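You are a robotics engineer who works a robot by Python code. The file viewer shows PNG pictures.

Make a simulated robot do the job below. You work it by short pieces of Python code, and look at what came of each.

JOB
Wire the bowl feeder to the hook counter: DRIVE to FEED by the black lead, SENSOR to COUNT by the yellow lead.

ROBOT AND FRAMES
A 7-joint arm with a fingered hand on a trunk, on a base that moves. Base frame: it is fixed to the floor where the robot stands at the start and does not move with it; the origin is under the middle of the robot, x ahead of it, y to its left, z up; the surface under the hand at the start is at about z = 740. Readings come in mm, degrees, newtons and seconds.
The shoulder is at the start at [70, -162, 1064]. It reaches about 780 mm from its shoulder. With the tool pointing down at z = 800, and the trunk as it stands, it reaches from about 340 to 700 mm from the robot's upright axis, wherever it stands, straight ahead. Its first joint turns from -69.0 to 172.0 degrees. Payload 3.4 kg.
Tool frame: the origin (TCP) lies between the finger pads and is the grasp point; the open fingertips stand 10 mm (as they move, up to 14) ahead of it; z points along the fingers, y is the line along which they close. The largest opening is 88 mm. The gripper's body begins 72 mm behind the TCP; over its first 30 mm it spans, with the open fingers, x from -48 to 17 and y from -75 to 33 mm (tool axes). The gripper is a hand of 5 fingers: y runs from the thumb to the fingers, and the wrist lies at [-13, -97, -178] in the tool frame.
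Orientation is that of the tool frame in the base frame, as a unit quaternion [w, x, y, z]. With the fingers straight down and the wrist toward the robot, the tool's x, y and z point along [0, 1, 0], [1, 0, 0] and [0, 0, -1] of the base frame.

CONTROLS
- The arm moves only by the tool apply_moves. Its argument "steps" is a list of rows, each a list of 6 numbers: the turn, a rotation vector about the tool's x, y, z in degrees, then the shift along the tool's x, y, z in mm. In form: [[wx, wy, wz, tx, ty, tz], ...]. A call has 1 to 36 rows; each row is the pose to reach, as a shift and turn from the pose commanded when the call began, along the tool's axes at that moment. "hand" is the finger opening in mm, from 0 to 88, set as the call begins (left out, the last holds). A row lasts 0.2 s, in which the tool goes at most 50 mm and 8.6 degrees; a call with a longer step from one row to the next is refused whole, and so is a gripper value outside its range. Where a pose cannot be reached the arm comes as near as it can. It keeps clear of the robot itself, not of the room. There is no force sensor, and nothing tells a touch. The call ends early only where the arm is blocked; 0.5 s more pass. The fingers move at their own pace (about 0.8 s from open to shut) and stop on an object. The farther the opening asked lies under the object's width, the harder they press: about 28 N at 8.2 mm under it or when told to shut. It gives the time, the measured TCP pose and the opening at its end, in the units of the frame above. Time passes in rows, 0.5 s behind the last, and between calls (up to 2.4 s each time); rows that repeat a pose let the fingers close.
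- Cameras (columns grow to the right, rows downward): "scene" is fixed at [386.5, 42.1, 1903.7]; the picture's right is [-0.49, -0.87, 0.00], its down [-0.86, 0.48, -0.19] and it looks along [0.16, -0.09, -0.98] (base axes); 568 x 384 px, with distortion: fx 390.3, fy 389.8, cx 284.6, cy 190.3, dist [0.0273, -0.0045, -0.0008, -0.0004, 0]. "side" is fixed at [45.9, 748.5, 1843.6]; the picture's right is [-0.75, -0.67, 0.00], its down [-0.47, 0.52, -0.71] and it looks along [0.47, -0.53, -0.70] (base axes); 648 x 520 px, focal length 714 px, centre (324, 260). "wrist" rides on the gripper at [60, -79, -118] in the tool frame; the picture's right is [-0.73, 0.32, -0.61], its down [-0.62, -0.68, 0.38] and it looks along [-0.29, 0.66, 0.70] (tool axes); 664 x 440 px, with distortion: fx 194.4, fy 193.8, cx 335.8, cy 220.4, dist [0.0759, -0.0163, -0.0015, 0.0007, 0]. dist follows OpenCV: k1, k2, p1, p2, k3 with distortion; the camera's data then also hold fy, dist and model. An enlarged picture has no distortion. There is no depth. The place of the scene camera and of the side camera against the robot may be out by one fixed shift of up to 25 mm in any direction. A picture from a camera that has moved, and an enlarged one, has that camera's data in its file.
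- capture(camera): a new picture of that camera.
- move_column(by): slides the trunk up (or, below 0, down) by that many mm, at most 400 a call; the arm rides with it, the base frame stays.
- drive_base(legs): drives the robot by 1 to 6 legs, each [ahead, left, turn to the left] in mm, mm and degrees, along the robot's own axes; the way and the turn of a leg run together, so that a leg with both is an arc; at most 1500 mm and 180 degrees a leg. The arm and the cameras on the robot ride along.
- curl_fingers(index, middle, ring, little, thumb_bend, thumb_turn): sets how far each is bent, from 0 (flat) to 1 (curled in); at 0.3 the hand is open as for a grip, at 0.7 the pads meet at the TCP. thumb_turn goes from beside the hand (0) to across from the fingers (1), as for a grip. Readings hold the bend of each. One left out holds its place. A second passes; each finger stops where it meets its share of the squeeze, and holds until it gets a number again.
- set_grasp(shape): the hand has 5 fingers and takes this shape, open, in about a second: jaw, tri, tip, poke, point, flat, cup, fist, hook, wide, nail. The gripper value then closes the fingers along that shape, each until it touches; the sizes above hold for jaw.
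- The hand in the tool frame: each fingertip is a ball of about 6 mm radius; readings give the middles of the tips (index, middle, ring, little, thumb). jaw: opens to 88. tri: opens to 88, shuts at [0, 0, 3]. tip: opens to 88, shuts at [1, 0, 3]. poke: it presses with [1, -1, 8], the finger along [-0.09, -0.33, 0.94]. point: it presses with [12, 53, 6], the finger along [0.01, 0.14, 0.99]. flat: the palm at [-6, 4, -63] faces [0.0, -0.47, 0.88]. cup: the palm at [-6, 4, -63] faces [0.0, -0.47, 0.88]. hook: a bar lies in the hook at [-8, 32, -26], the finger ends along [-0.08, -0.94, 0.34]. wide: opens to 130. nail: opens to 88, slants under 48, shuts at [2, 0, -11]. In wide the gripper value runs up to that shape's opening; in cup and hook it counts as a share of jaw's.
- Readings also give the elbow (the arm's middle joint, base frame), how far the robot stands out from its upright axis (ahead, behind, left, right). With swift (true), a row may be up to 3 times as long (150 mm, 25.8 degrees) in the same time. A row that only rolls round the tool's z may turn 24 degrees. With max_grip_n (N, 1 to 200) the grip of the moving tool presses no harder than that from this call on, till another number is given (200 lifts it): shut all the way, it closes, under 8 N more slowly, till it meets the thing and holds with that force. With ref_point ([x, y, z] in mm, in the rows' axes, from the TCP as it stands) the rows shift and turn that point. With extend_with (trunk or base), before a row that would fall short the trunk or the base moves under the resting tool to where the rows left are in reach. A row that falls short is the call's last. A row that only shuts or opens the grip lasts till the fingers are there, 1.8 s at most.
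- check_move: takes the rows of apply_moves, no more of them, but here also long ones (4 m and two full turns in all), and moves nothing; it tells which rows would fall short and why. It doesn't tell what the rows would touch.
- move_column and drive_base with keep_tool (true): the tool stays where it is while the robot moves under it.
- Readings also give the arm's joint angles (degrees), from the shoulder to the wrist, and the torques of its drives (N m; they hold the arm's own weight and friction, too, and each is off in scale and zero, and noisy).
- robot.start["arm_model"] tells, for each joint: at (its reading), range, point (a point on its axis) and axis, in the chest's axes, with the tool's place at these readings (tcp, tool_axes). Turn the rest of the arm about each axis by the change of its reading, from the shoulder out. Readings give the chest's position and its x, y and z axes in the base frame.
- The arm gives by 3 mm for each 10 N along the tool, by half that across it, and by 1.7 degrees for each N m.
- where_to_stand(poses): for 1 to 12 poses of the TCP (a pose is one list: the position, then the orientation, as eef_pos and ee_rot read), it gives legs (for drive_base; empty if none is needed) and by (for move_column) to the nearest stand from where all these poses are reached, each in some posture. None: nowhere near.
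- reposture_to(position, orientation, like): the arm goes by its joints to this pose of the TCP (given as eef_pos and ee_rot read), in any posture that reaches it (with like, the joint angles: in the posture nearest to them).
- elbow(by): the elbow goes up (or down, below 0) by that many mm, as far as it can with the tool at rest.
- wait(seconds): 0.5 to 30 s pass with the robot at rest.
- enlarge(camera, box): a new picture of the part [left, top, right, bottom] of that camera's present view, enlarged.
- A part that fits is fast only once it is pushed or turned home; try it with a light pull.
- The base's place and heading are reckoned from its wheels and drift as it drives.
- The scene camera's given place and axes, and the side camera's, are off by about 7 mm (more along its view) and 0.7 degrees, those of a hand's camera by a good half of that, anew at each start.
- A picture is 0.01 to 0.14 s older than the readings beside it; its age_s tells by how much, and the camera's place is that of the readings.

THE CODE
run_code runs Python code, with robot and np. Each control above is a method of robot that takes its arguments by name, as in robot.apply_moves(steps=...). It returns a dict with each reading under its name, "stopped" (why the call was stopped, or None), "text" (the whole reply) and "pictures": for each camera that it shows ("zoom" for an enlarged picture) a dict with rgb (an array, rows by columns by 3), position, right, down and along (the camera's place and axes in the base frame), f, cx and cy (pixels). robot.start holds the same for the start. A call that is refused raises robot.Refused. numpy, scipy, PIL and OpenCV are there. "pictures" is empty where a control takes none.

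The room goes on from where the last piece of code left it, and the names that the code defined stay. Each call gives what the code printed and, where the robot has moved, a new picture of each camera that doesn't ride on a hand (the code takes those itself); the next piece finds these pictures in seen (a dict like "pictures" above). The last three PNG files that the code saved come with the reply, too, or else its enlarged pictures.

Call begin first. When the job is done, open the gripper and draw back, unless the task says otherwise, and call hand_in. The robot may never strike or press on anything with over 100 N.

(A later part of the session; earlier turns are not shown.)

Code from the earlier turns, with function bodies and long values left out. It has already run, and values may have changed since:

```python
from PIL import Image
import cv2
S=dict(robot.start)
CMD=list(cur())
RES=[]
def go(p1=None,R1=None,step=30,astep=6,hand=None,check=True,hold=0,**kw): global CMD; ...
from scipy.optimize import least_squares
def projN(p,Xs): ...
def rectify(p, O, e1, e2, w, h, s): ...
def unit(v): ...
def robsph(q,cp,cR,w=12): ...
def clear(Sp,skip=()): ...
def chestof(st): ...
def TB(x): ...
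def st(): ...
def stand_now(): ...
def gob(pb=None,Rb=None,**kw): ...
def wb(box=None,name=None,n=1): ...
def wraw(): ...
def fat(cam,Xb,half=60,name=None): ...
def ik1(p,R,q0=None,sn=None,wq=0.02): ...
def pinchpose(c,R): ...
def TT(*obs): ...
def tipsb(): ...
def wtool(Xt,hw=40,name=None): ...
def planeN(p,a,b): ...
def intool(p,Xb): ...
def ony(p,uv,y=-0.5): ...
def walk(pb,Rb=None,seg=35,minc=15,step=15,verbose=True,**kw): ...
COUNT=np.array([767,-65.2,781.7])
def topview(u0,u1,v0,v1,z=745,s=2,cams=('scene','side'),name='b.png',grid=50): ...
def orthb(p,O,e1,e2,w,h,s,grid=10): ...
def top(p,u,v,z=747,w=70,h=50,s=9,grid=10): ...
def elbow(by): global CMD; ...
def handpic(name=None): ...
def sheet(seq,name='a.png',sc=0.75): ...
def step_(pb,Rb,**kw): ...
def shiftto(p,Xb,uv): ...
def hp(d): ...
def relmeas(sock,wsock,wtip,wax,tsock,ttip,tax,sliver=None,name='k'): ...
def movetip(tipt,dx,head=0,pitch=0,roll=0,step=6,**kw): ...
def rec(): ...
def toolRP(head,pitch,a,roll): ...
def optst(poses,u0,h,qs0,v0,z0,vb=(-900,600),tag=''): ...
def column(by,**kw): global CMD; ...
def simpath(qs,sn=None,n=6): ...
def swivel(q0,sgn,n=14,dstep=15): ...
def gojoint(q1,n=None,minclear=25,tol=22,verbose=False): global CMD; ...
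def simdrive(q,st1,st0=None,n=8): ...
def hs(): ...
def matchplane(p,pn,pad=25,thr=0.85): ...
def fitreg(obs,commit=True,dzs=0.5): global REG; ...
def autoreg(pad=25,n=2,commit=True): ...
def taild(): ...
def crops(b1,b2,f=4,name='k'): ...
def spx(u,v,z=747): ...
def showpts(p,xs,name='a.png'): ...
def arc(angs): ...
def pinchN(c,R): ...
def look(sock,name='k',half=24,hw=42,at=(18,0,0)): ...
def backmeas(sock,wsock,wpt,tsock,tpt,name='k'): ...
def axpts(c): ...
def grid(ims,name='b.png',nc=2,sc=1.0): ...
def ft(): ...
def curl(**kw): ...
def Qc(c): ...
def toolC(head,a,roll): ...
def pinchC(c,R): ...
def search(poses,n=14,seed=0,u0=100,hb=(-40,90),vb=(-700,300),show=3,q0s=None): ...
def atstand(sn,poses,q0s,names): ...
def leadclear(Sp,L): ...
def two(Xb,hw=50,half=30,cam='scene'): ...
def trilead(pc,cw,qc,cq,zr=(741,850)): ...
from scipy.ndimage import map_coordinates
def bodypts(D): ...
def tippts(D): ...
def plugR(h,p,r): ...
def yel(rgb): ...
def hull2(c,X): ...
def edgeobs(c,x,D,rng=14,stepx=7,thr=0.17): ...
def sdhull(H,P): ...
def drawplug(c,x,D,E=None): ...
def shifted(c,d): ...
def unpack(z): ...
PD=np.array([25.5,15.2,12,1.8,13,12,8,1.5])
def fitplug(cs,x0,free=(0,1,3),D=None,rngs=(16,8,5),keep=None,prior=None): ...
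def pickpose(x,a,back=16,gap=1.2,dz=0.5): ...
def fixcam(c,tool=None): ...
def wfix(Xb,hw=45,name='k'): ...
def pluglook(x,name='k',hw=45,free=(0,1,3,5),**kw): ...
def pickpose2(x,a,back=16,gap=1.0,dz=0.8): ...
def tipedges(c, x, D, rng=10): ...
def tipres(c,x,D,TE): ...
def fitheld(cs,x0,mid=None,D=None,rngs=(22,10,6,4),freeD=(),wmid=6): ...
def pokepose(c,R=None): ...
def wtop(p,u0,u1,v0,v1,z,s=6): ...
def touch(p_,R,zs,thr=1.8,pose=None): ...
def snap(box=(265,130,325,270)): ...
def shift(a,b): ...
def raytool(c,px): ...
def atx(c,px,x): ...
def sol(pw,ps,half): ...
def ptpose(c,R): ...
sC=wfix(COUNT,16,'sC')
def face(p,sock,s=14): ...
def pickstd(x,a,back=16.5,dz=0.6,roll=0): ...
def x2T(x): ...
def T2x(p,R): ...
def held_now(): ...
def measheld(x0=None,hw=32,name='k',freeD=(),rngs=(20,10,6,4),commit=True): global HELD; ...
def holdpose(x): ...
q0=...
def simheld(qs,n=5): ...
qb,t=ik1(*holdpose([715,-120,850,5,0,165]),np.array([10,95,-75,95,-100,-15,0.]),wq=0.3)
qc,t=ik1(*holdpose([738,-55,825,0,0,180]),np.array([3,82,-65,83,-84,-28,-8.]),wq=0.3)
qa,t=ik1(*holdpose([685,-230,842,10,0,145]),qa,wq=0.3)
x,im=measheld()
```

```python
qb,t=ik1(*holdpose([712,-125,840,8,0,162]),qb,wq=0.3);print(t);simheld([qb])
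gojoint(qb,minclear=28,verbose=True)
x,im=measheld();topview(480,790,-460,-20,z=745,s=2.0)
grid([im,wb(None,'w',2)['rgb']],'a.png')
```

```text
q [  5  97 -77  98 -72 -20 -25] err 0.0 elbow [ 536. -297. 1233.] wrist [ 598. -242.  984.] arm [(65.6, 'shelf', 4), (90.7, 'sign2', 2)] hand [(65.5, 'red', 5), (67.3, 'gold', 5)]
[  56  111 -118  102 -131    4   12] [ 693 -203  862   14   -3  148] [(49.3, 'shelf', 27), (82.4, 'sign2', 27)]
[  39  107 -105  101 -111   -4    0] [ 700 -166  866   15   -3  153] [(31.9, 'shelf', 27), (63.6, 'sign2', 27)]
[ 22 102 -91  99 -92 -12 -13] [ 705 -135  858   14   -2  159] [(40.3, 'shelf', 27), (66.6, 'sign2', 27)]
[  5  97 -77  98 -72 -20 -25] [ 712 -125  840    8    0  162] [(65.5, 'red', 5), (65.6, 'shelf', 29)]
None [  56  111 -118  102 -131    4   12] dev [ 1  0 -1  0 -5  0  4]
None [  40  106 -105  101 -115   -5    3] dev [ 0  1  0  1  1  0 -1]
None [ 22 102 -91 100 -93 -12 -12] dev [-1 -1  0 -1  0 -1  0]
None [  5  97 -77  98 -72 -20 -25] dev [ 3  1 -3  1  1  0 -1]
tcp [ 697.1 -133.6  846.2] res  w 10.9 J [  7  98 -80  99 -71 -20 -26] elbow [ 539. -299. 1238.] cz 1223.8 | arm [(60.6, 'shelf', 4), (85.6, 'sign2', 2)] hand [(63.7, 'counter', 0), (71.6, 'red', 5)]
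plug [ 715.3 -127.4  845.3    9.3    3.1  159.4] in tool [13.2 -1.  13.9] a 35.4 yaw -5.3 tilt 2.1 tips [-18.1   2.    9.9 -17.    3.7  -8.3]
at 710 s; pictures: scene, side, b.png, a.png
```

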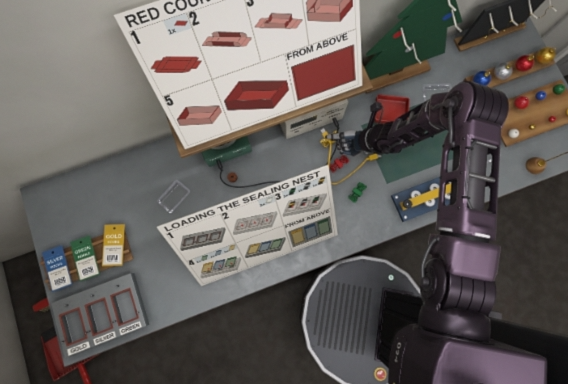

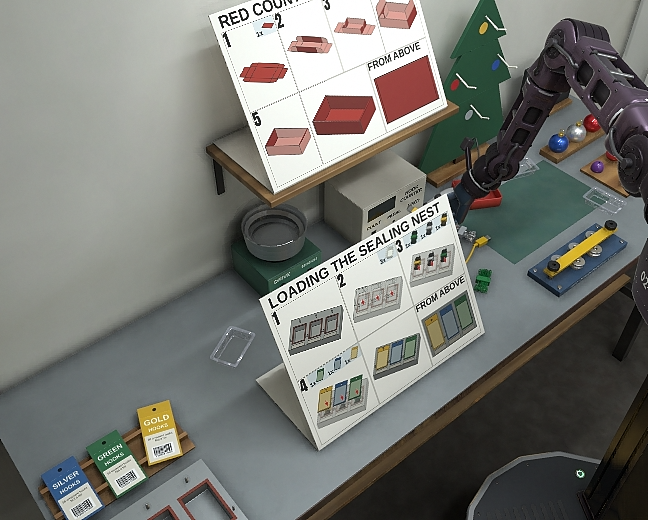

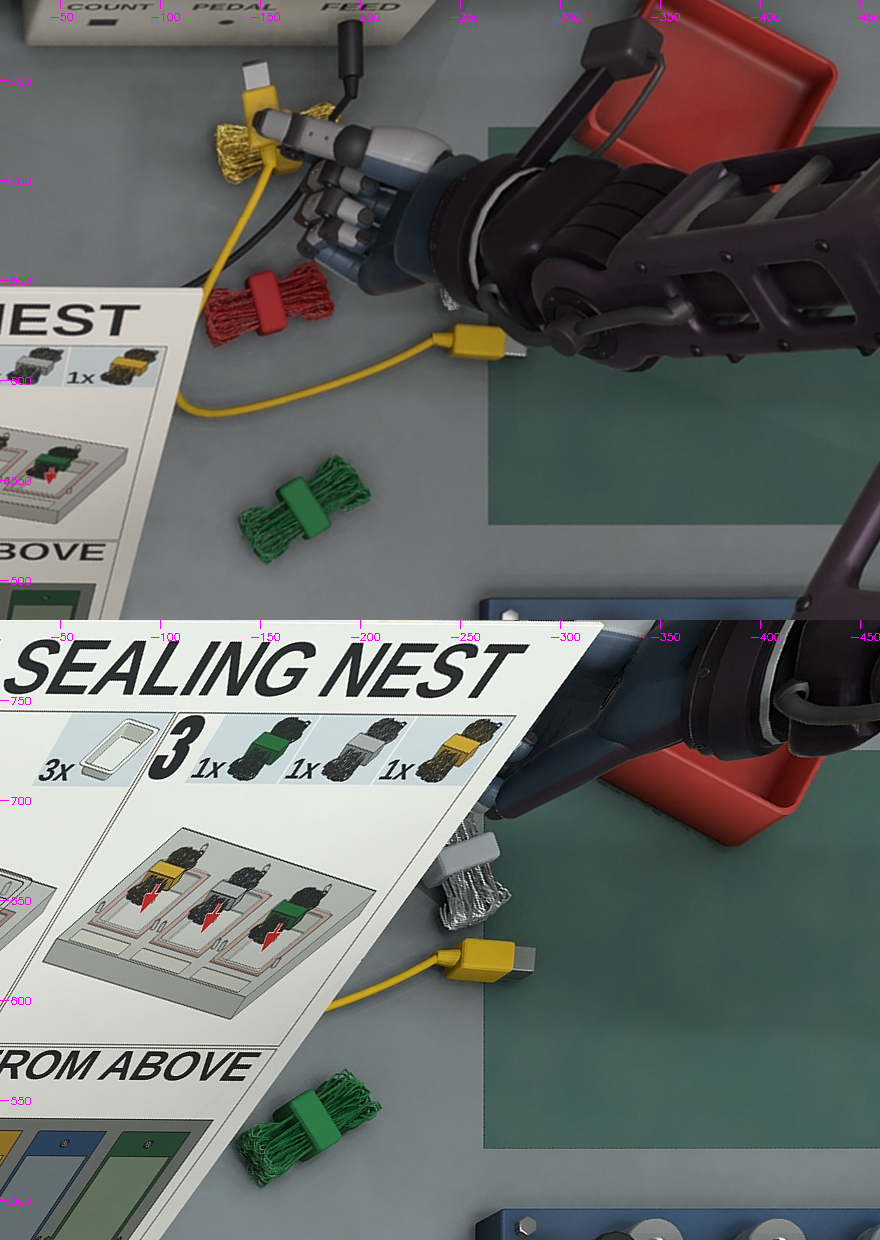

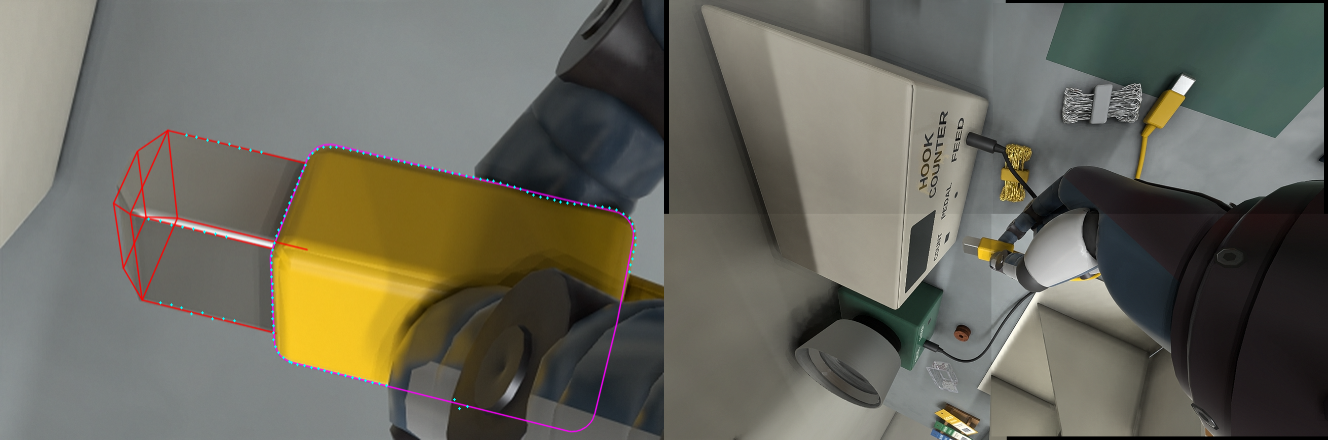

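```python
walk(*holdpose([738,-80,828,0,0,178]),minc=20,seg=20,step=8)
walk(*holdpose([744,-65,800,0,0,180]),minc=15,seg=20,step=6)
x,im=measheld();topview(480,790,-380,60,z=745,s=2.0,cams=('scene',))
grid([im,wb(None,'w',2)['rgb']],'a.png')
```

```text
tcp [718.9 -84.4 829.8] res [-0.4 -0.7  1.   0.  -0.1  0.2] w 10.9 J [ 10  87 -78  88 -87 -28   3] elbow [ 542. -289. 1182.] cz 1223.7 | arm [(61.7, 'counter', 2), (75.6, 'shelf', 9)] hand [(40.0, 'counter', 17), (48.4, 'gold', 3)]
tcp [725.6 -67.9 800.6] res [ 0.5  0.8 -0.1 -0.1  0.3 -0.4] w 10.9 J [ 11  80 -78  79 -92 -28   8] elbow [ 539. -278. 1146.] cz 1223.7 | arm [(39.5, 'counter', 2), (76.6, 'red', 0)] hand [(21.7, 'gold', 4), (25.0, 'table', 2)]
plug [744.3 -65.  800.1  -0.2  -0.7 179.9] in tool [13.5 -1.3 13.3] a 35.6 yaw -4.8 tilt 1.8 tips [-17.9   1.3  10.3 -17.    3.   -7.8]
at 716 s; pictures: scene, side, b.png, a.png
```

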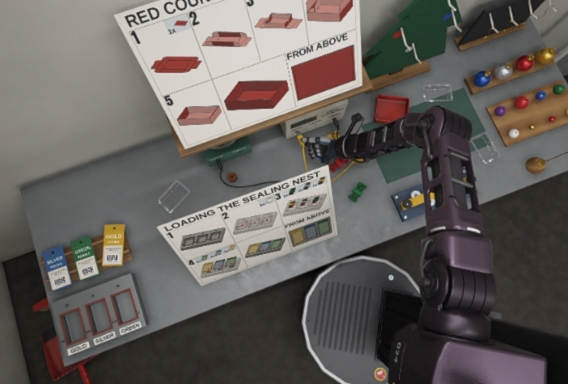

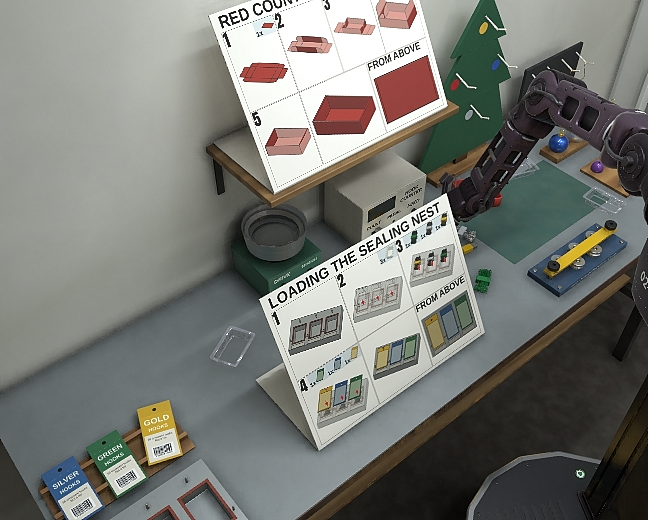

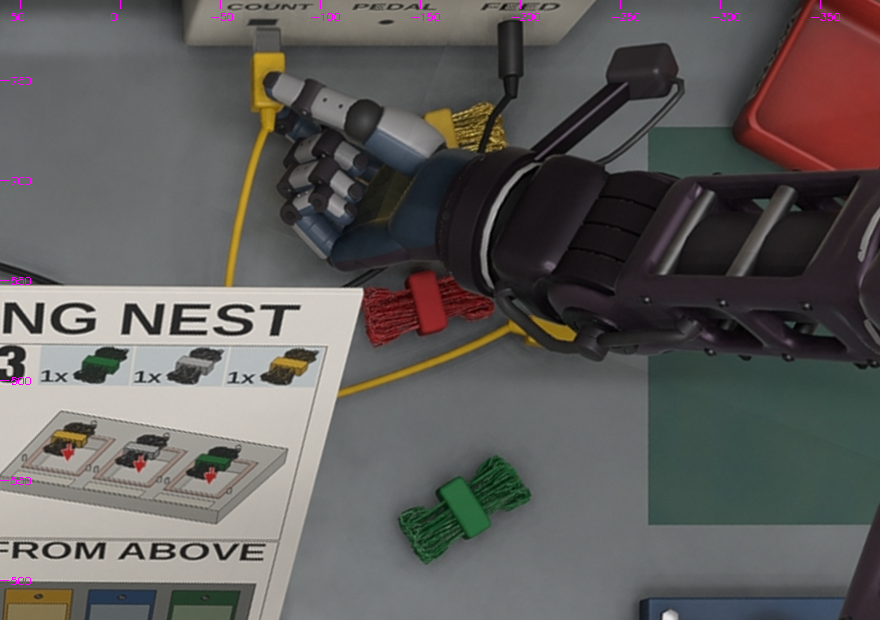

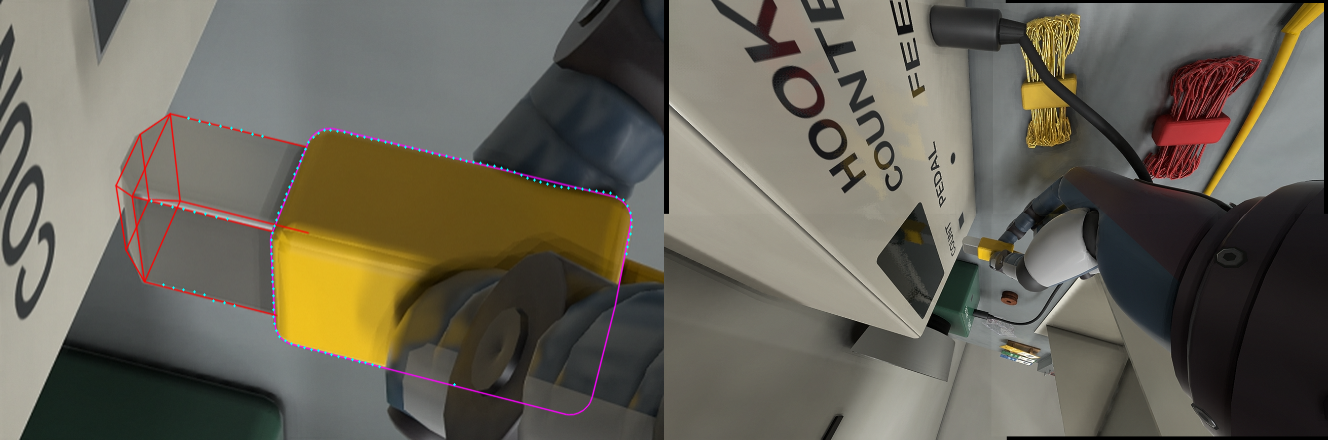

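```python
def sockq(sock,w=13.0,h=9.0): return np.array(sock)+np.array([[0,w/2,h/2],[0,-w/2,h/2],[0,-w/2,-h/2],[0,w/2,-h/2]])
def fitsock(c,sock,x=None,rngs=(25,10,5),d0=(0,0)):
    g=cv2.GaussianBlur(cv2.cvtColor(c['rgb'],cv2.COLOR_RGB2GRAY).astype(np.float32),(0,0),0.8);Q=projN(c,sockq(sock))[0];d=np.array(d0,float)
    occ=None if x is None else hull2(c,x[:3]+np.vstack([bodypts(PD),tippts(PD)])@plugR(*x[3:]).T)
    if rngs[0]>12:  # coarse: darkest place for the quad
        best=None;m=np.zeros(g.shape,np.uint8);cv2.fillConvexPoly(m,np.round(Q).astype(np.int32),1);ys,xs=np.nonzero(m)
        m2=cv2.dilate(m,np.ones((7,7),np.uint8))-m;y2,x2=np.nonzero(m2)
        for dy in range(-rngs[0],rngs[0]+1):
            for dx in range(-rngs[0],rngs[0]+1):
                v=g[np.clip(ys+dy,0,g.shape[0]-1),np.clip(xs+dx,0,g.shape[1]-1)].mean()-g[np.clip(y2+dy,0,g.shape[0]-1),np.clip(x2+dx,0,g.shape[1]-1)].mean()
                if best is None or v<best[0]: best=(v,dx,dy)
        d=np.array(best[1:],float);rngs=(5,3)
    for rng in rngs:
        A=[];b=[];cen=Q.mean(0)
        for i in range(4):
            a_,b_=Q[i],Q[(i+1)%4];t=unit(b_-a_);n=np.array([t[1],-t[0]]);n*=np.sign((a_-cen)@n);s=np.arange(-rng,rng+.01,.25)
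            for k in np.linspace(.15,.85,8):
                m=a_+(b_-a_)*k+d
                if occ is not None and sdhull(occ,m[None])[0]<4: continue
                y=map_coordinates(g,(m+s[:,None]*n)[:,::-1].T,order=1);dy=np.gradient(y);j=dy.argmax()
                if 0<j<len(s)-1 and dy[j]>0.4: A.append(n);b.append(s[j])
        A=np.array(A);b=np.array(b)
        if len(b)>3: d=d+least_squares(lambda e:np.r_[A@e-b,e*0.1],[0,0.],loss='cauchy').x
    return d
SCD={}
def relfit(sock,hw=30,half=14,name='k',scene=True,d0=None):
    x0=held_now();at=(x0[:3]+np.array(sock))/2+[-2,0,0];p=wfix(at,hw,name);mid=tipsb()[[0,4]].mean(0)
    x,_,E=fitheld([p],x0,mid,rngs=(20,10,6,4),wmid=3)
    d=fitsock(p,sock,x,(30,)) if d0 is None else fitsock(p,sock,x,(8,4),d0)
    # move camera and plug together so that the socket is met
    z=projN(p,sock)[1];sh=-(d[0]*p['right']+d[1]*p['down'])*z/p['f'];p2=dict(p,position=p['position']+sh);x1=x.copy();x1[:3]+=sh;cs=[p2]
    if scene:
        q=fat('scene',np.array(sock)+[-14,0,0],half,name+'t');key=tuple(sock)
        if key not in SCD: SCD[key]=fitsock(q,sock,x1,(14,))/q['f']
        cs.append(shifted(q,SCD[key]*q['f']))
        # the wrist camera's place along its ray to the socket is free
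        ray_=unit(np.array(sock)-p2['position']);t=0
        for rng in(10,6,4):
            Es=edgeobs(cs[1],x1+np.r_[ray_*t,0,0,0],PD,rng,4);P=bodypts(PD)
            Es=Es[((Es-projN(cs[1],x1[:3])[0])@unit(projN(cs[1],x1[:3]-[10,0,0])[0]-projN(cs[1],x1[:3])[0]))<8*q['f']/projN(q,sock)[1]]
            t=least_squares(lambda t:np.r_[sdhull(hull2(cs[1],x1[:3]+ray_*t[0]+P@plugR(*x1[3:]).T),Es),t*0.3],[t],loss='cauchy').x[0]
        x1[:3]+=ray_*t;cs[0]=dict(p2,position=p2['position']+ray_*t);sh=sh+ray_*t
    tip=x1[:3]+plugR(*x1[3:])@[PD[4],0,0];print('tip-sock',np.round(tip-sock,2),'h,p,r',np.round([x1[3],x1[4],x1[5]%360-180],1),'reading offset',np.round(sh,1),'res',np.round(RES[-1][:3],1) if RES else '','gap',round(np.linalg.norm(ft()[0]-ft()[4])-12,1))
    ims=[]
    for c in cs:
        im=drawplug(c,x1,PD);cv2.polylines(im,[np.round(projN(c,sockq(sock))[0]*16).astype(np.int32)],True,(0,255,255),1,cv2.LINE_AA,4);ims.append(im)
    grid(ims+[c['rgb'] for c in cs],'a.png');return x1,tip-sock
walk(*holdpose([749,-65.2,788,0,0,180]),minc=15,seg=20,step=5)
gob(*holdpose([749,-65.2,782,0,0,180]),step=2,hold=1)
x1,e=relfit(COUNT)
```

```text
tcp [730.5 -68.1 789.2] res [ 0.2  0.   1.   0.1 -0.1 -0.1] w 10.9 J [ 11  77 -78  75 -96 -28  11] elbow [ 537. -273. 1131.] cz 1223.7 | arm [(32.8, 'counter', 2), (63.3, 'red', 0)] hand [(8.4, 'gold', 4), (12.7, 'table', 2)]
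tip-sock [-5.31  1.2   1.45] h,p,r [ 0.1 -0.   1.1] reading offset [0.2 0.6 1.6] res [-1.  -0.5  0.4] gap 7.1
at 718 s; pictures: scene, side, a.png
```

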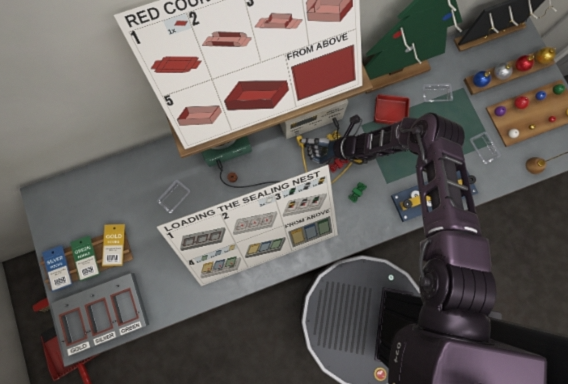

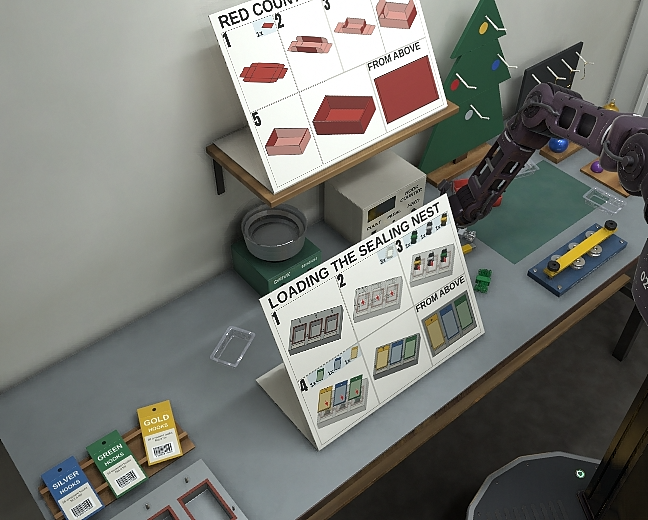

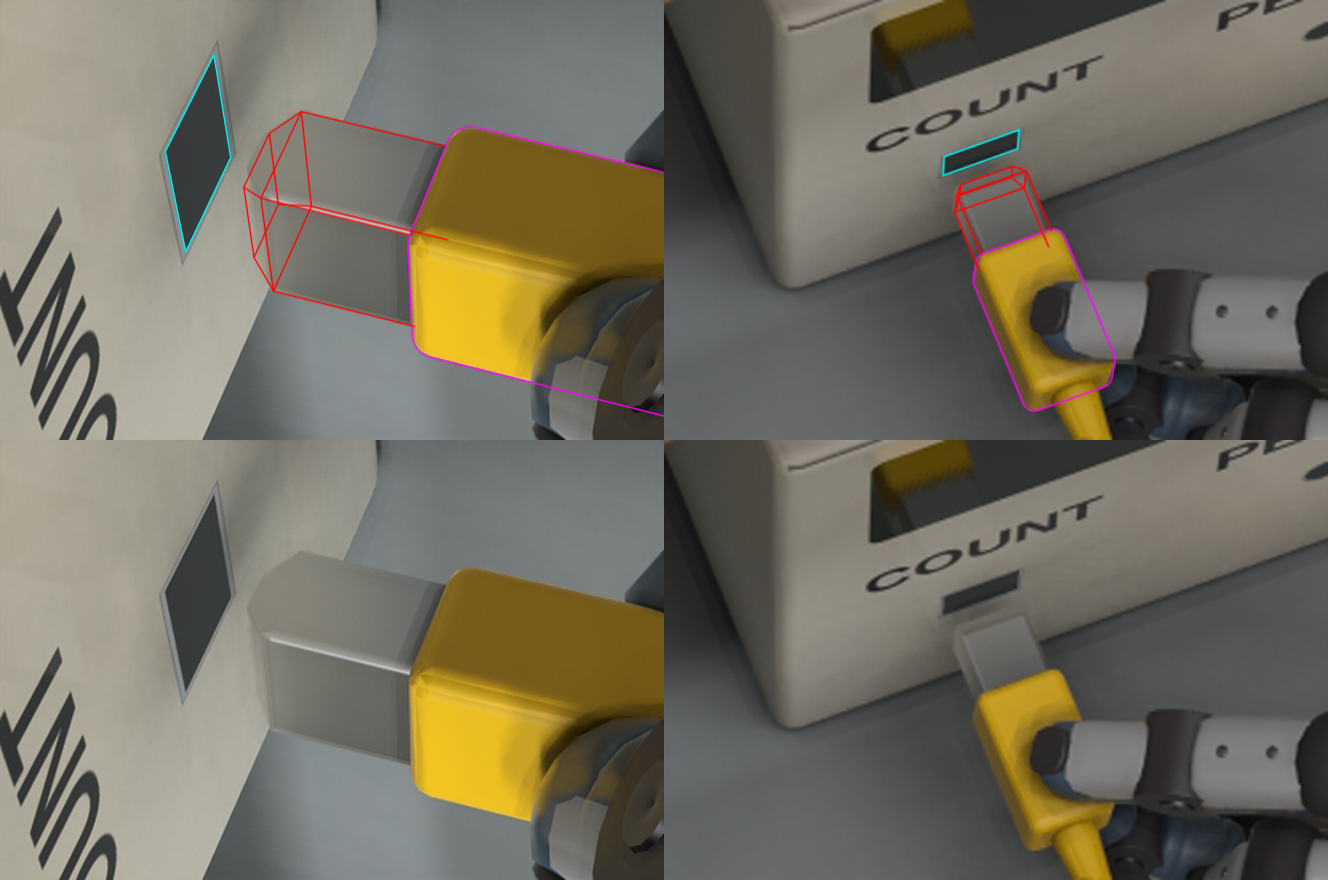

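```python
TIPT=lambda: HELD[0]+HELD[1]@[PD[4],0,0]
movetip(TIPT(),[3,-1.2,-1.45],roll=-0.8,step=2,hold=1)
x1,e=relfit(COUNT);print(S['joint torques']);st()
```

```text
tip-sock [-1.36  0.01  0.21] h,p,r [0.2 0.  0.1] reading offset [-0.5 -0.3  1.2] res [0.8 0.1 1. ] gap 7.1
[2.47, 14.35, 1.9, -1.09, 0.19, -0.45, -0.01]
tcp [734.  -69.2 781.8] res [ 0.8  0.1  1.  -0.1 -0.  -0.1] w 10.9 J [ 12  76 -78  72 -98 -28  12] elbow [ 536. -270. 1126.] cz 1223.7 | arm [(28.5, 'counter', 2), (57.4, 'red', 0)] hand [(1.6, 'gold', 4), (5.5, 'table', 2)]
at 719 s; pictures: scene, side, a.png
```

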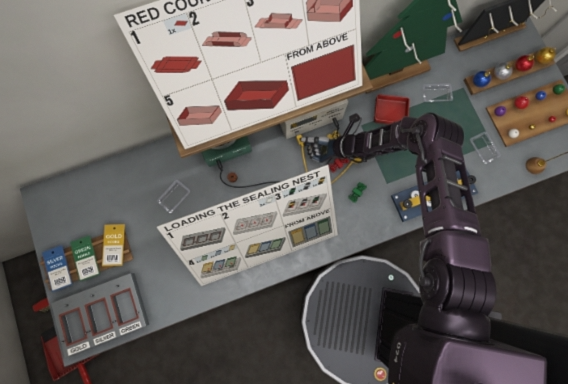

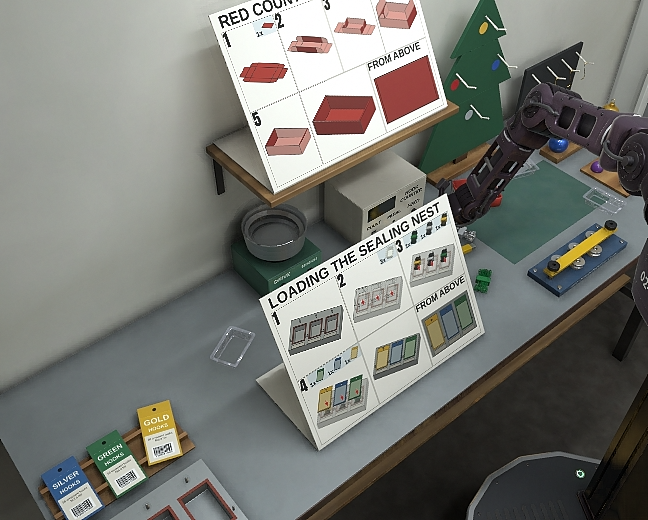

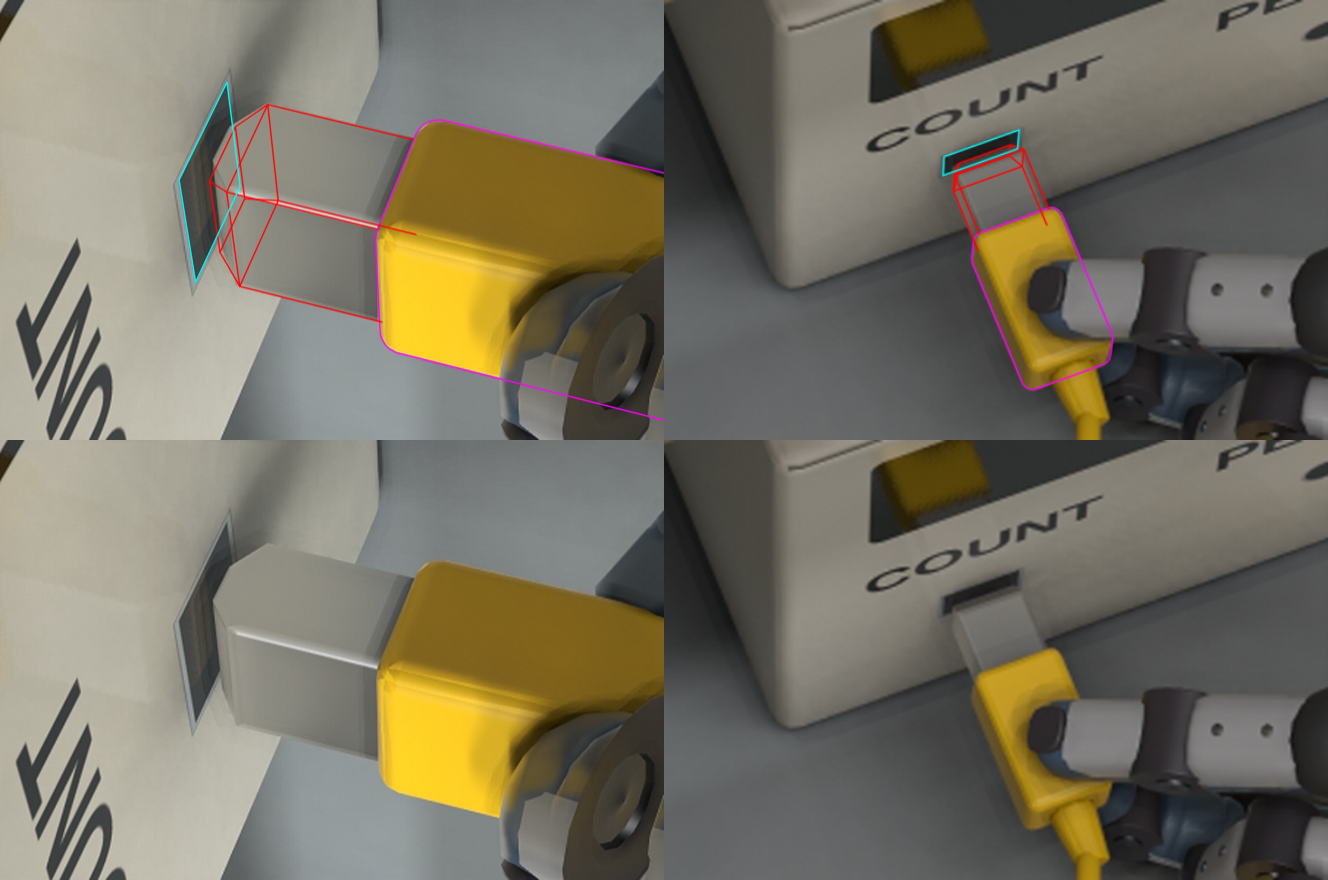

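```python
def faceim(c,sock,pad=0,s=8):
    return cv2.cvtColor(rectify(c,np.array(sock)+[0,16+pad,24+pad],np.array([0,-1.,0]),np.array([0,0,-1.]),36+2*pad,17+2*pad,s)[0],cv2.COLOR_RGB2GRAY)
FREF={tuple(COUNT):faceim(shifted(sC,fitsock(sC,COUNT,None,(60,))),COUNT)}
def textshift(c,sock):
    # lateral shift of the camera (mm, across its view) that best lays the label on its reference
    ref=cv2.GaussianBlur(FREF[tuple(sock)].astype(np.float32),(0,0),2);z=projN(c,sock)[1];m0=FREF[tuple(sock)]>0
    def sc(d):
        im=faceim(dict(c,position=c['position']+d[0]*c['right']+d[1]*c['down']),sock);m=m0&(cv2.erode((im>0).astype(np.uint8),np.ones((9,9)))>0)
        if m.sum()<3000: return 1
        a=cv2.GaussianBlur(im.astype(np.float32),(0,0),2)[m];return -np.corrcoef(a,ref[m])[0,1]
    G=[(sc((a,b)),a,b) for a in np.arange(-3,3.1,.3) for b in np.arange(-3,3.1,.75)];g=min(G)
    from scipy.optimize import minimize
    r=minimize(sc,g[1:],method='Nelder-Mead',options=dict(initial_simplex=np.array(g[1:])+[[0,0],[.15,0],[0,.3]],xatol=.02,fatol=1e-4));return r.x[0]*c['right']+r.x[1]*c['down'],-r.fun
# the label needs a wider reference picture
p=wfix(COUNT+[0,0,8],36,'k');x0=held_now();p=shifted(p,fitsock(p,COUNT,x0,(30,)));FREF[tuple(COUNT)]=faceim(p,COUNT)
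def infit(sock,hw=40,half=14,show=True):
    x0=held_now();p=wfix(np.array(sock)+[-6,0,3],hw,'k');mid=tipsb()[[0,4]].mean(0);sh,cc=textshift(p,sock)
    x,E=fitplug([p],x0,(0,1,2,3,4,5),rngs=(14,7,4),prior=np.array([.1,.1,.1,.1,.1,.6]))
    p2=dict(p,position=p['position']+sh);x1=x.copy();x1[:3]+=sh
    q=fat('scene',np.array(sock)+[-14,0,0],half,'kt');q=shifted(q,SCD[tuple(sock)]*q['f']);ray_=unit(x1[:3]-p2['position']);t=0;P=bodypts(PD)
    for rng in(12,6,4):
        Es=edgeobs(q,x1+np.r_[ray_*t,0,0,0],PD,rng,4)
        Es=Es[((Es-projN(q,x1[:3])[0])@unit(projN(q,x1[:3]-[10,0,0])[0]-projN(q,x1[:3])[0]))<8*q['f']/projN(q,sock)[1]]
        t=least_squares(lambda t:np.r_[sdhull(hull2(q,x1[:3]+ray_*t[0]+P@plugR(*x1[3:]).T),Es),t*0.3],[t],loss='cauchy').x[0]
    x1[:3]+=ray_*t;tp,tR=p['toolb']
    print('shoulder-sock',np.round(x1[:3]-sock,2),'h,p,r',np.round([x1[3],x1[4],x1[5]%360-180],1),'cc %.2f'%cc,'res',np.round(RES[-1][:3],1),'tips',np.round(((tipsb()[[0,4]]-x[:3])@plugR(*x[3:]))[:,0],1),'gap',round(np.linalg.norm(ft()[0]-ft()[4])-12,1),S['joint torques'])
    ims=[drawplug(p2,x1,PD),drawplug(q,x1,PD),p['rgb'],q['rgb']]
    if show: grid(ims,'a.png')
    return x1,ims
Image.fromarray(FREF[tuple(COUNT)]).save('c.png')
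x1,ims=infit(COUNT);pI=TB(CMD[0]).copy();seq=[]
for d in(3,6):
    gob(pI+[d,0,-0.1],step=1.5,hold=1);x1,ims=infit(COUNT);seq+=ims[2:]
grid(seq,'b.png')
```

```text
shoulder-sock [-14.23  -0.04   0.06] h,p,r [ 0.4 -0.2  1.5] cc 1.00 res [0.8 0.1 1. ] tips [-18.4 -17.7] gap 7.1 [2.47, 14.35, 1.9, -1.09, 0.19, -0.45, -0.01]
shoulder-sock [-12.22  -0.93  -1.35] h,p,r [ 0.2 -5.9  5. ] cc 1.00 res [-0.8  0.4  0.5] tips [-18.4 -18.5] gap 6.6 [3.81, 14.15, 2.09, -2.54, 0.32, -0.53, 0.11]
shoulder-sock [-11.69  -0.79  -1.02] h,p,r [ 1.2 -3.6  2.3] cc 1.00 res [-2.4 -2.   1.1] tips [-17.6 -17.8] gap 7.1 [4.13, 15.81, 2.19, -3.7, 0.65, -0.38, 0.22]
at 721 s; pictures: scene, side, c.png, a.png, b.png
```

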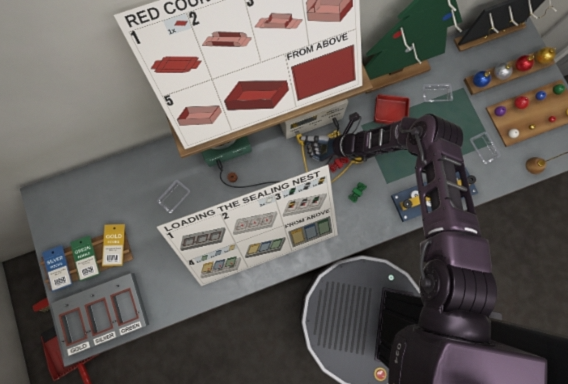

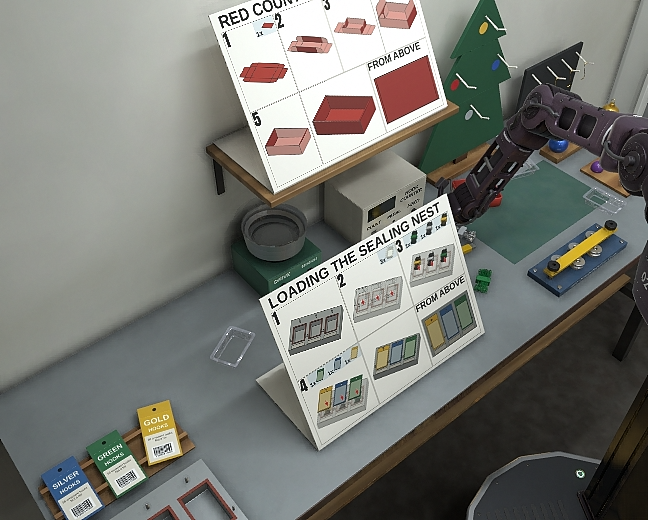

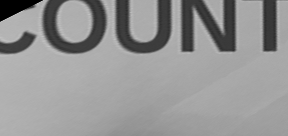

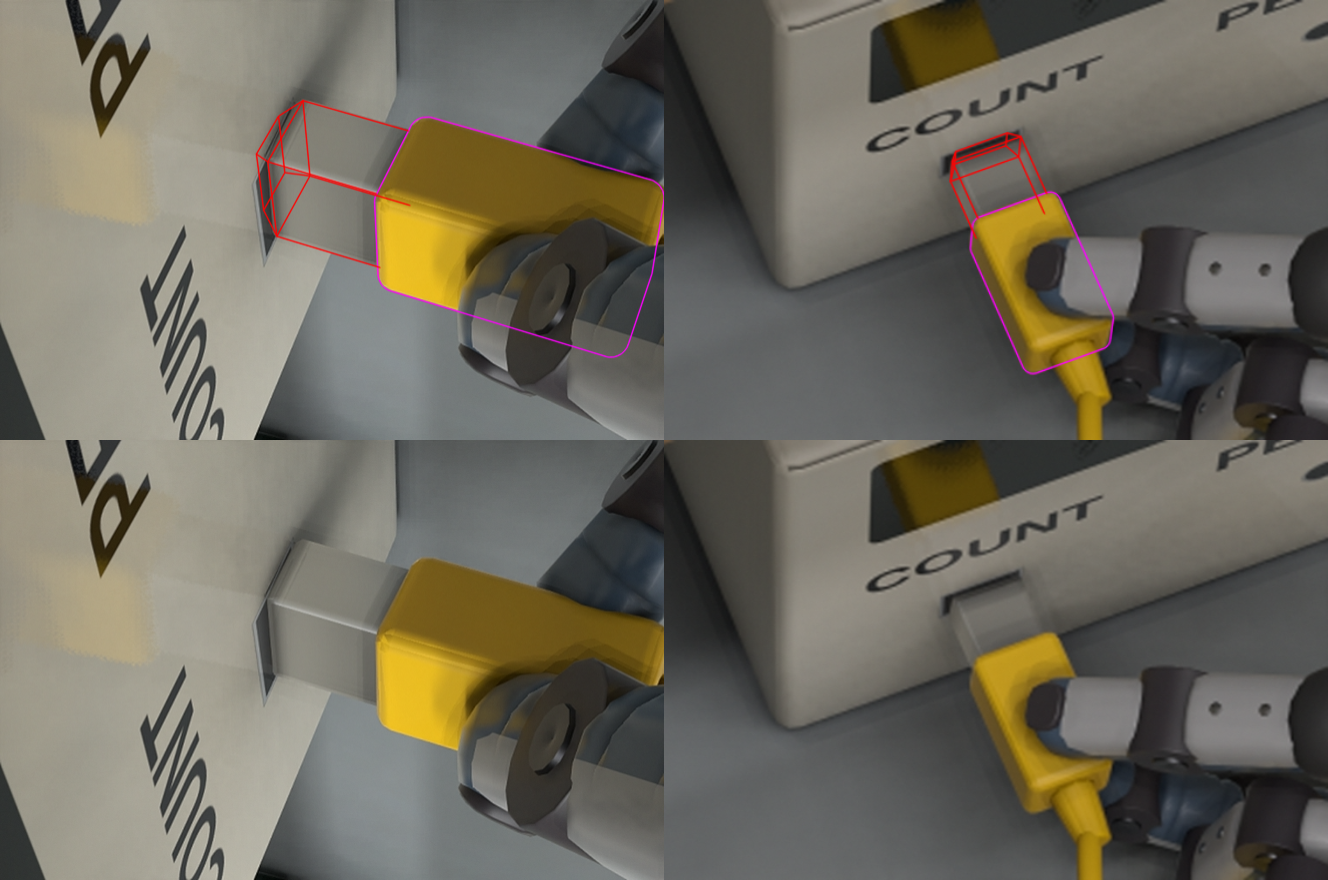

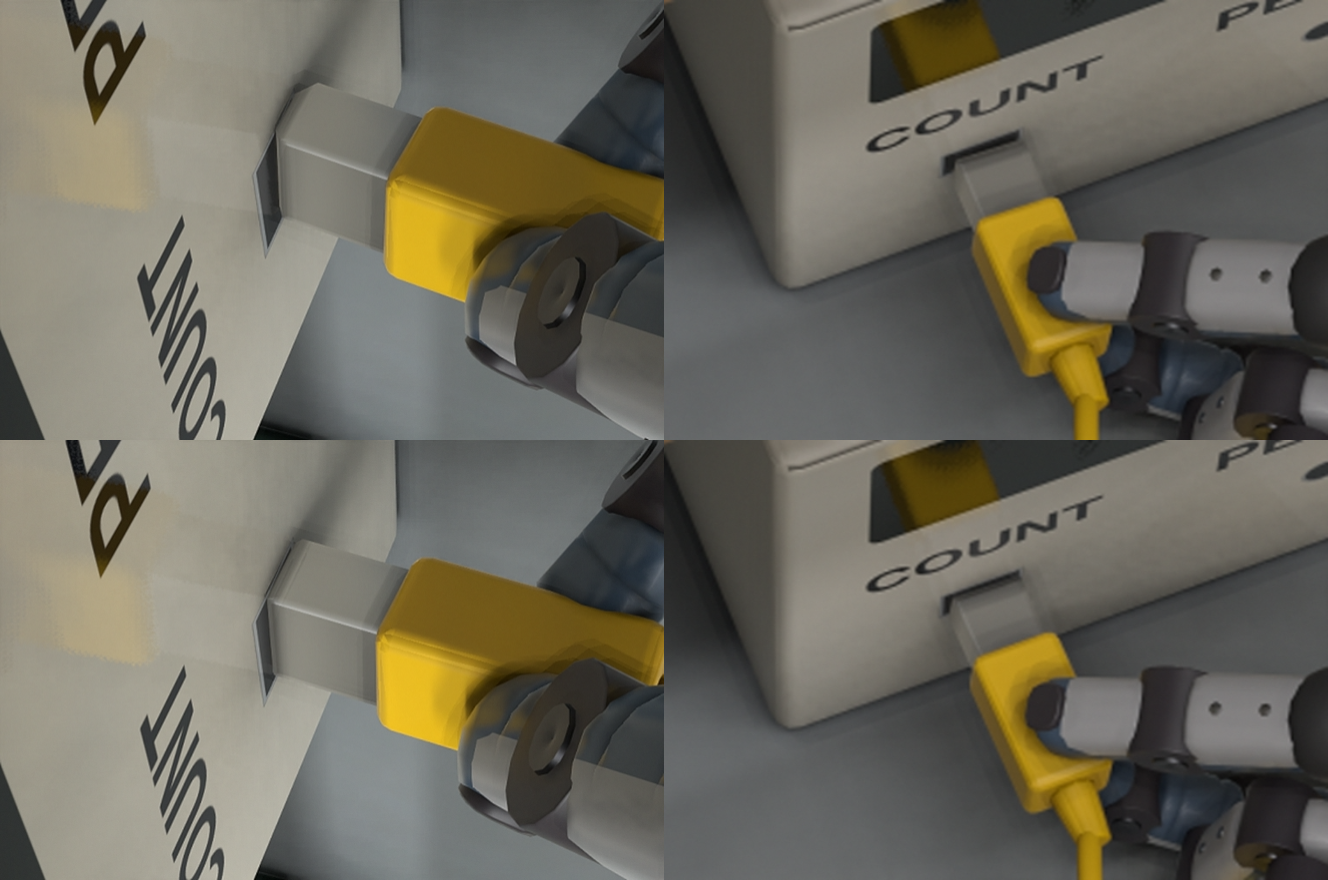

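```python
gob(pI+[-1,0,-0.1],step=2,hold=1)
x1,e=relfit(COUNT);print(ft()[[0,4]].ravel(),S['bend'])
x,im=measheld()
```

```text
tip-sock [-1.93 -0.99 -2.11] h,p,r [-0.2 -4.3  1.9] reading offset [-0.1  1.1  2. ] res [ 0.3 -1.9  0.1] gap 7.1
[ 0.6 10.5  2.2  0.3 -8.6  1.6] [0.68, 1.0, 1.0, 1.0, 0.65, 1.0]
plug [752.2 -67.7 778.9  -0.4  -4.4 181.5] in tool [13.7  0.3 14.2] a 35.3 yaw -0.4 tilt 1.1 tips [-17.7   2.4  10.  -18.2   2.4  -9.1]
at 722 s; pictures: scene, side, a.png
```

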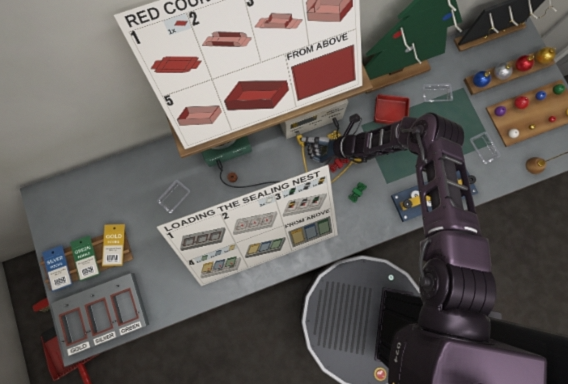

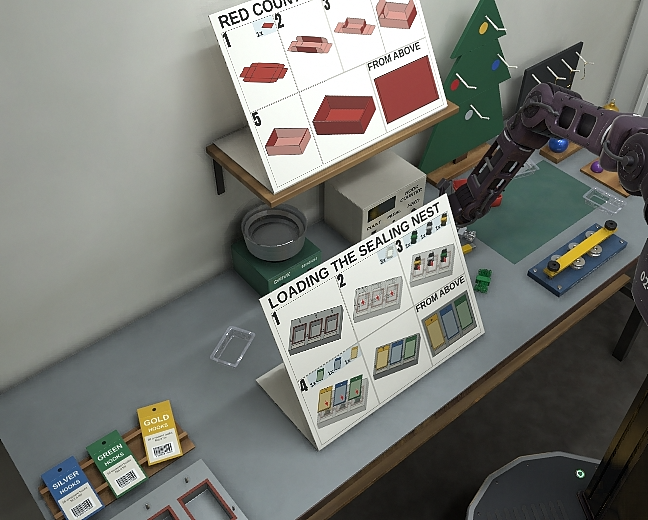

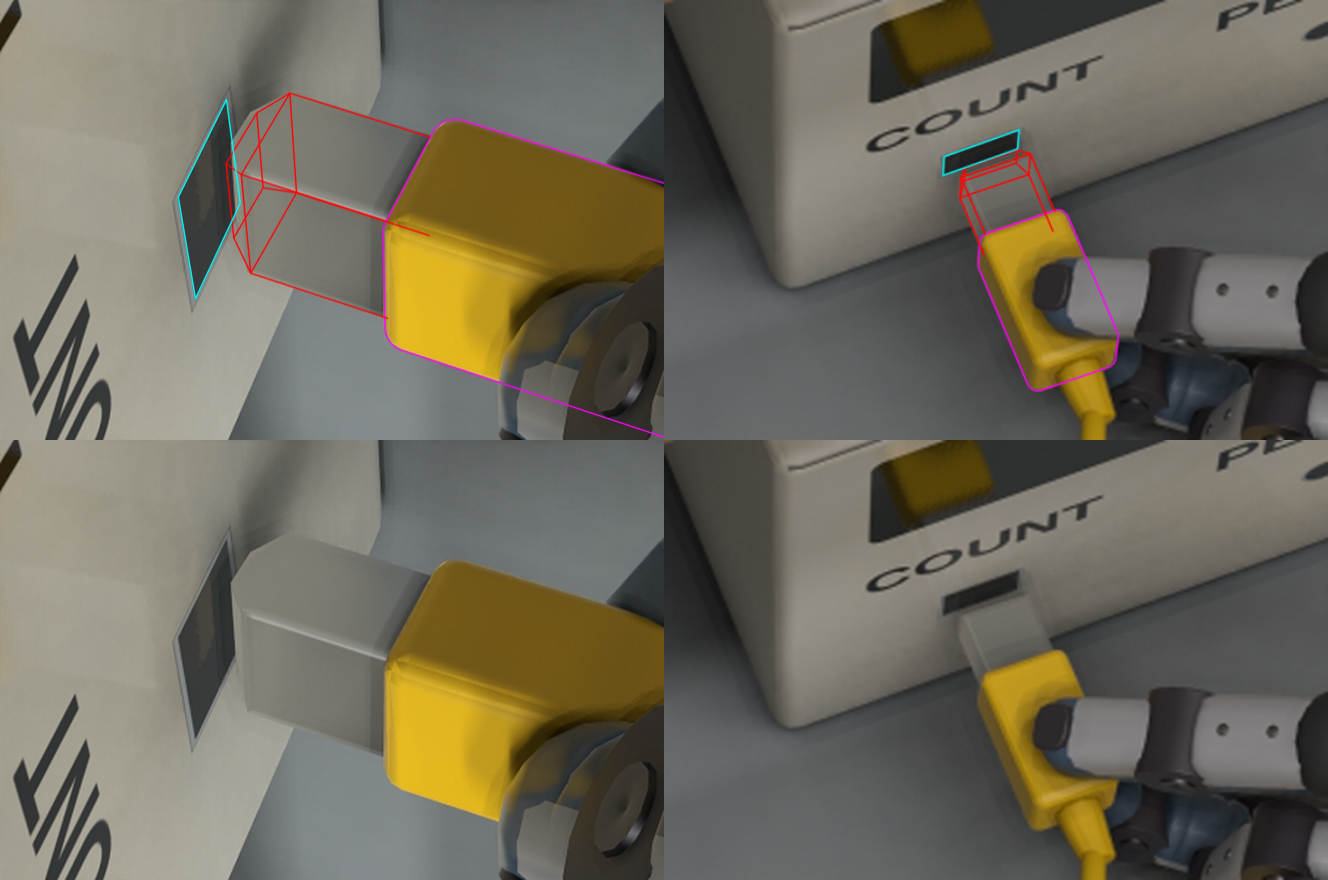

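```python
for i in range(4):
    go(hold=0,check=False);x,im=measheld();print('    ',ft()[[0,4]].ravel())
print('lift limit')
for i in range(5):
    go(hold=0,check=False,max_grip_n=200);x,im=measheld();print('    ',ft()[[0,4]].ravel())
Image.fromarray(im).save('a.png')
```

```text
plug [ 752.2  -67.7  778.8   -0.4   -4.4 -178.7] in tool [13.7  0.4 14.3] a 35.2 yaw -0.4 tilt 1.0 tips [-17.8   2.5   9.9 -18.2   2.5  -9.2] 
     [ 0.6 10.5  2.2  0.3 -8.6  1.6]
plug [ 752.1  -67.8  778.8   -0.4   -4.4 -178.7] in tool [13.7  0.4 14.3] a 35.3 yaw -0.3 tilt 1.0 tips [-17.8   2.5  10.  -18.3   2.5  -9.1] 
     [ 0.6 10.5  2.2  0.3 -8.6  1.6]
plug [ 752.2  -67.7  778.9   -0.2   -4.5 -178.7] in tool [13.7  0.4 14.3] a 35.3 yaw -0.3 tilt 1.0 tips [-17.7   2.4  10.  -18.2   2.4  -9.1] 
     [ 0.6 10.5  2.2  0.3 -8.6  1.6]
plug [ 752.1  -67.7  778.8   -0.3   -4.4 -178.6] in tool [13.7  0.4 14.3] a 35.3 yaw -0.3 tilt 1.0 tips [-17.8   2.5   9.9 -18.3   2.5  -9.2] 
     [ 0.6 10.5  2.2  0.3 -8.6  1.6]
lift limit
plug [ 752.1  -67.6  778.8   -0.3   -4.4 -178.6] in tool [13.7  0.4 14.4] a 35.3 yaw -0.4 tilt 1.1 tips [-17.8   2.6   9.9 -18.3   2.5  -9.2] 
     [ 0.6 10.5  2.2  0.3 -8.6  1.6]
plug [ 752.1  -67.8  778.9   -0.3   -4.5 -178.7] in tool [13.8  0.4 14.2] a 35.3 yaw -0.3 tilt 0.9 tips [-17.7   2.4  10.  -18.2   2.4  -9.1] 
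     [ 0.6 10.5  2.2  0.3 -8.6  1.6]
plug [ 752.1  -67.6  778.8   -0.3   -4.4 -178.6] in tool [13.7  0.5 14.4] a 35.3 yaw -0.4 tilt 1.1 tips [-17.8   2.6   9.9 -18.3   2.5  -9.2] 
     [ 0.6 10.5  2.2  0.3 -8.6  1.6]
plug [ 752.   -67.8  778.8   -0.3   -4.5 -178.8] in tool [13.8  0.3 14.2] a 35.3 yaw -0.2 tilt 0.8 tips [-17.7   2.3  10.1 -18.2   2.4  -9. ] 
     [ 0.6 10.5  2.2  0.3 -8.6  1.6]
plug [ 752.1  -67.7  778.7   -0.3   -4.4 -178.6] in tool [13.7  0.4 14.3] a 35.3 yaw -0.4 tilt 1.1 tips [-17.8   2.5   9.9 -18.2   2.5  -9.2] 
     [ 0.6 10.5  2.2  0.3 -8.6  1.6]
at 725 s; pictures: scene, side, a.png
```

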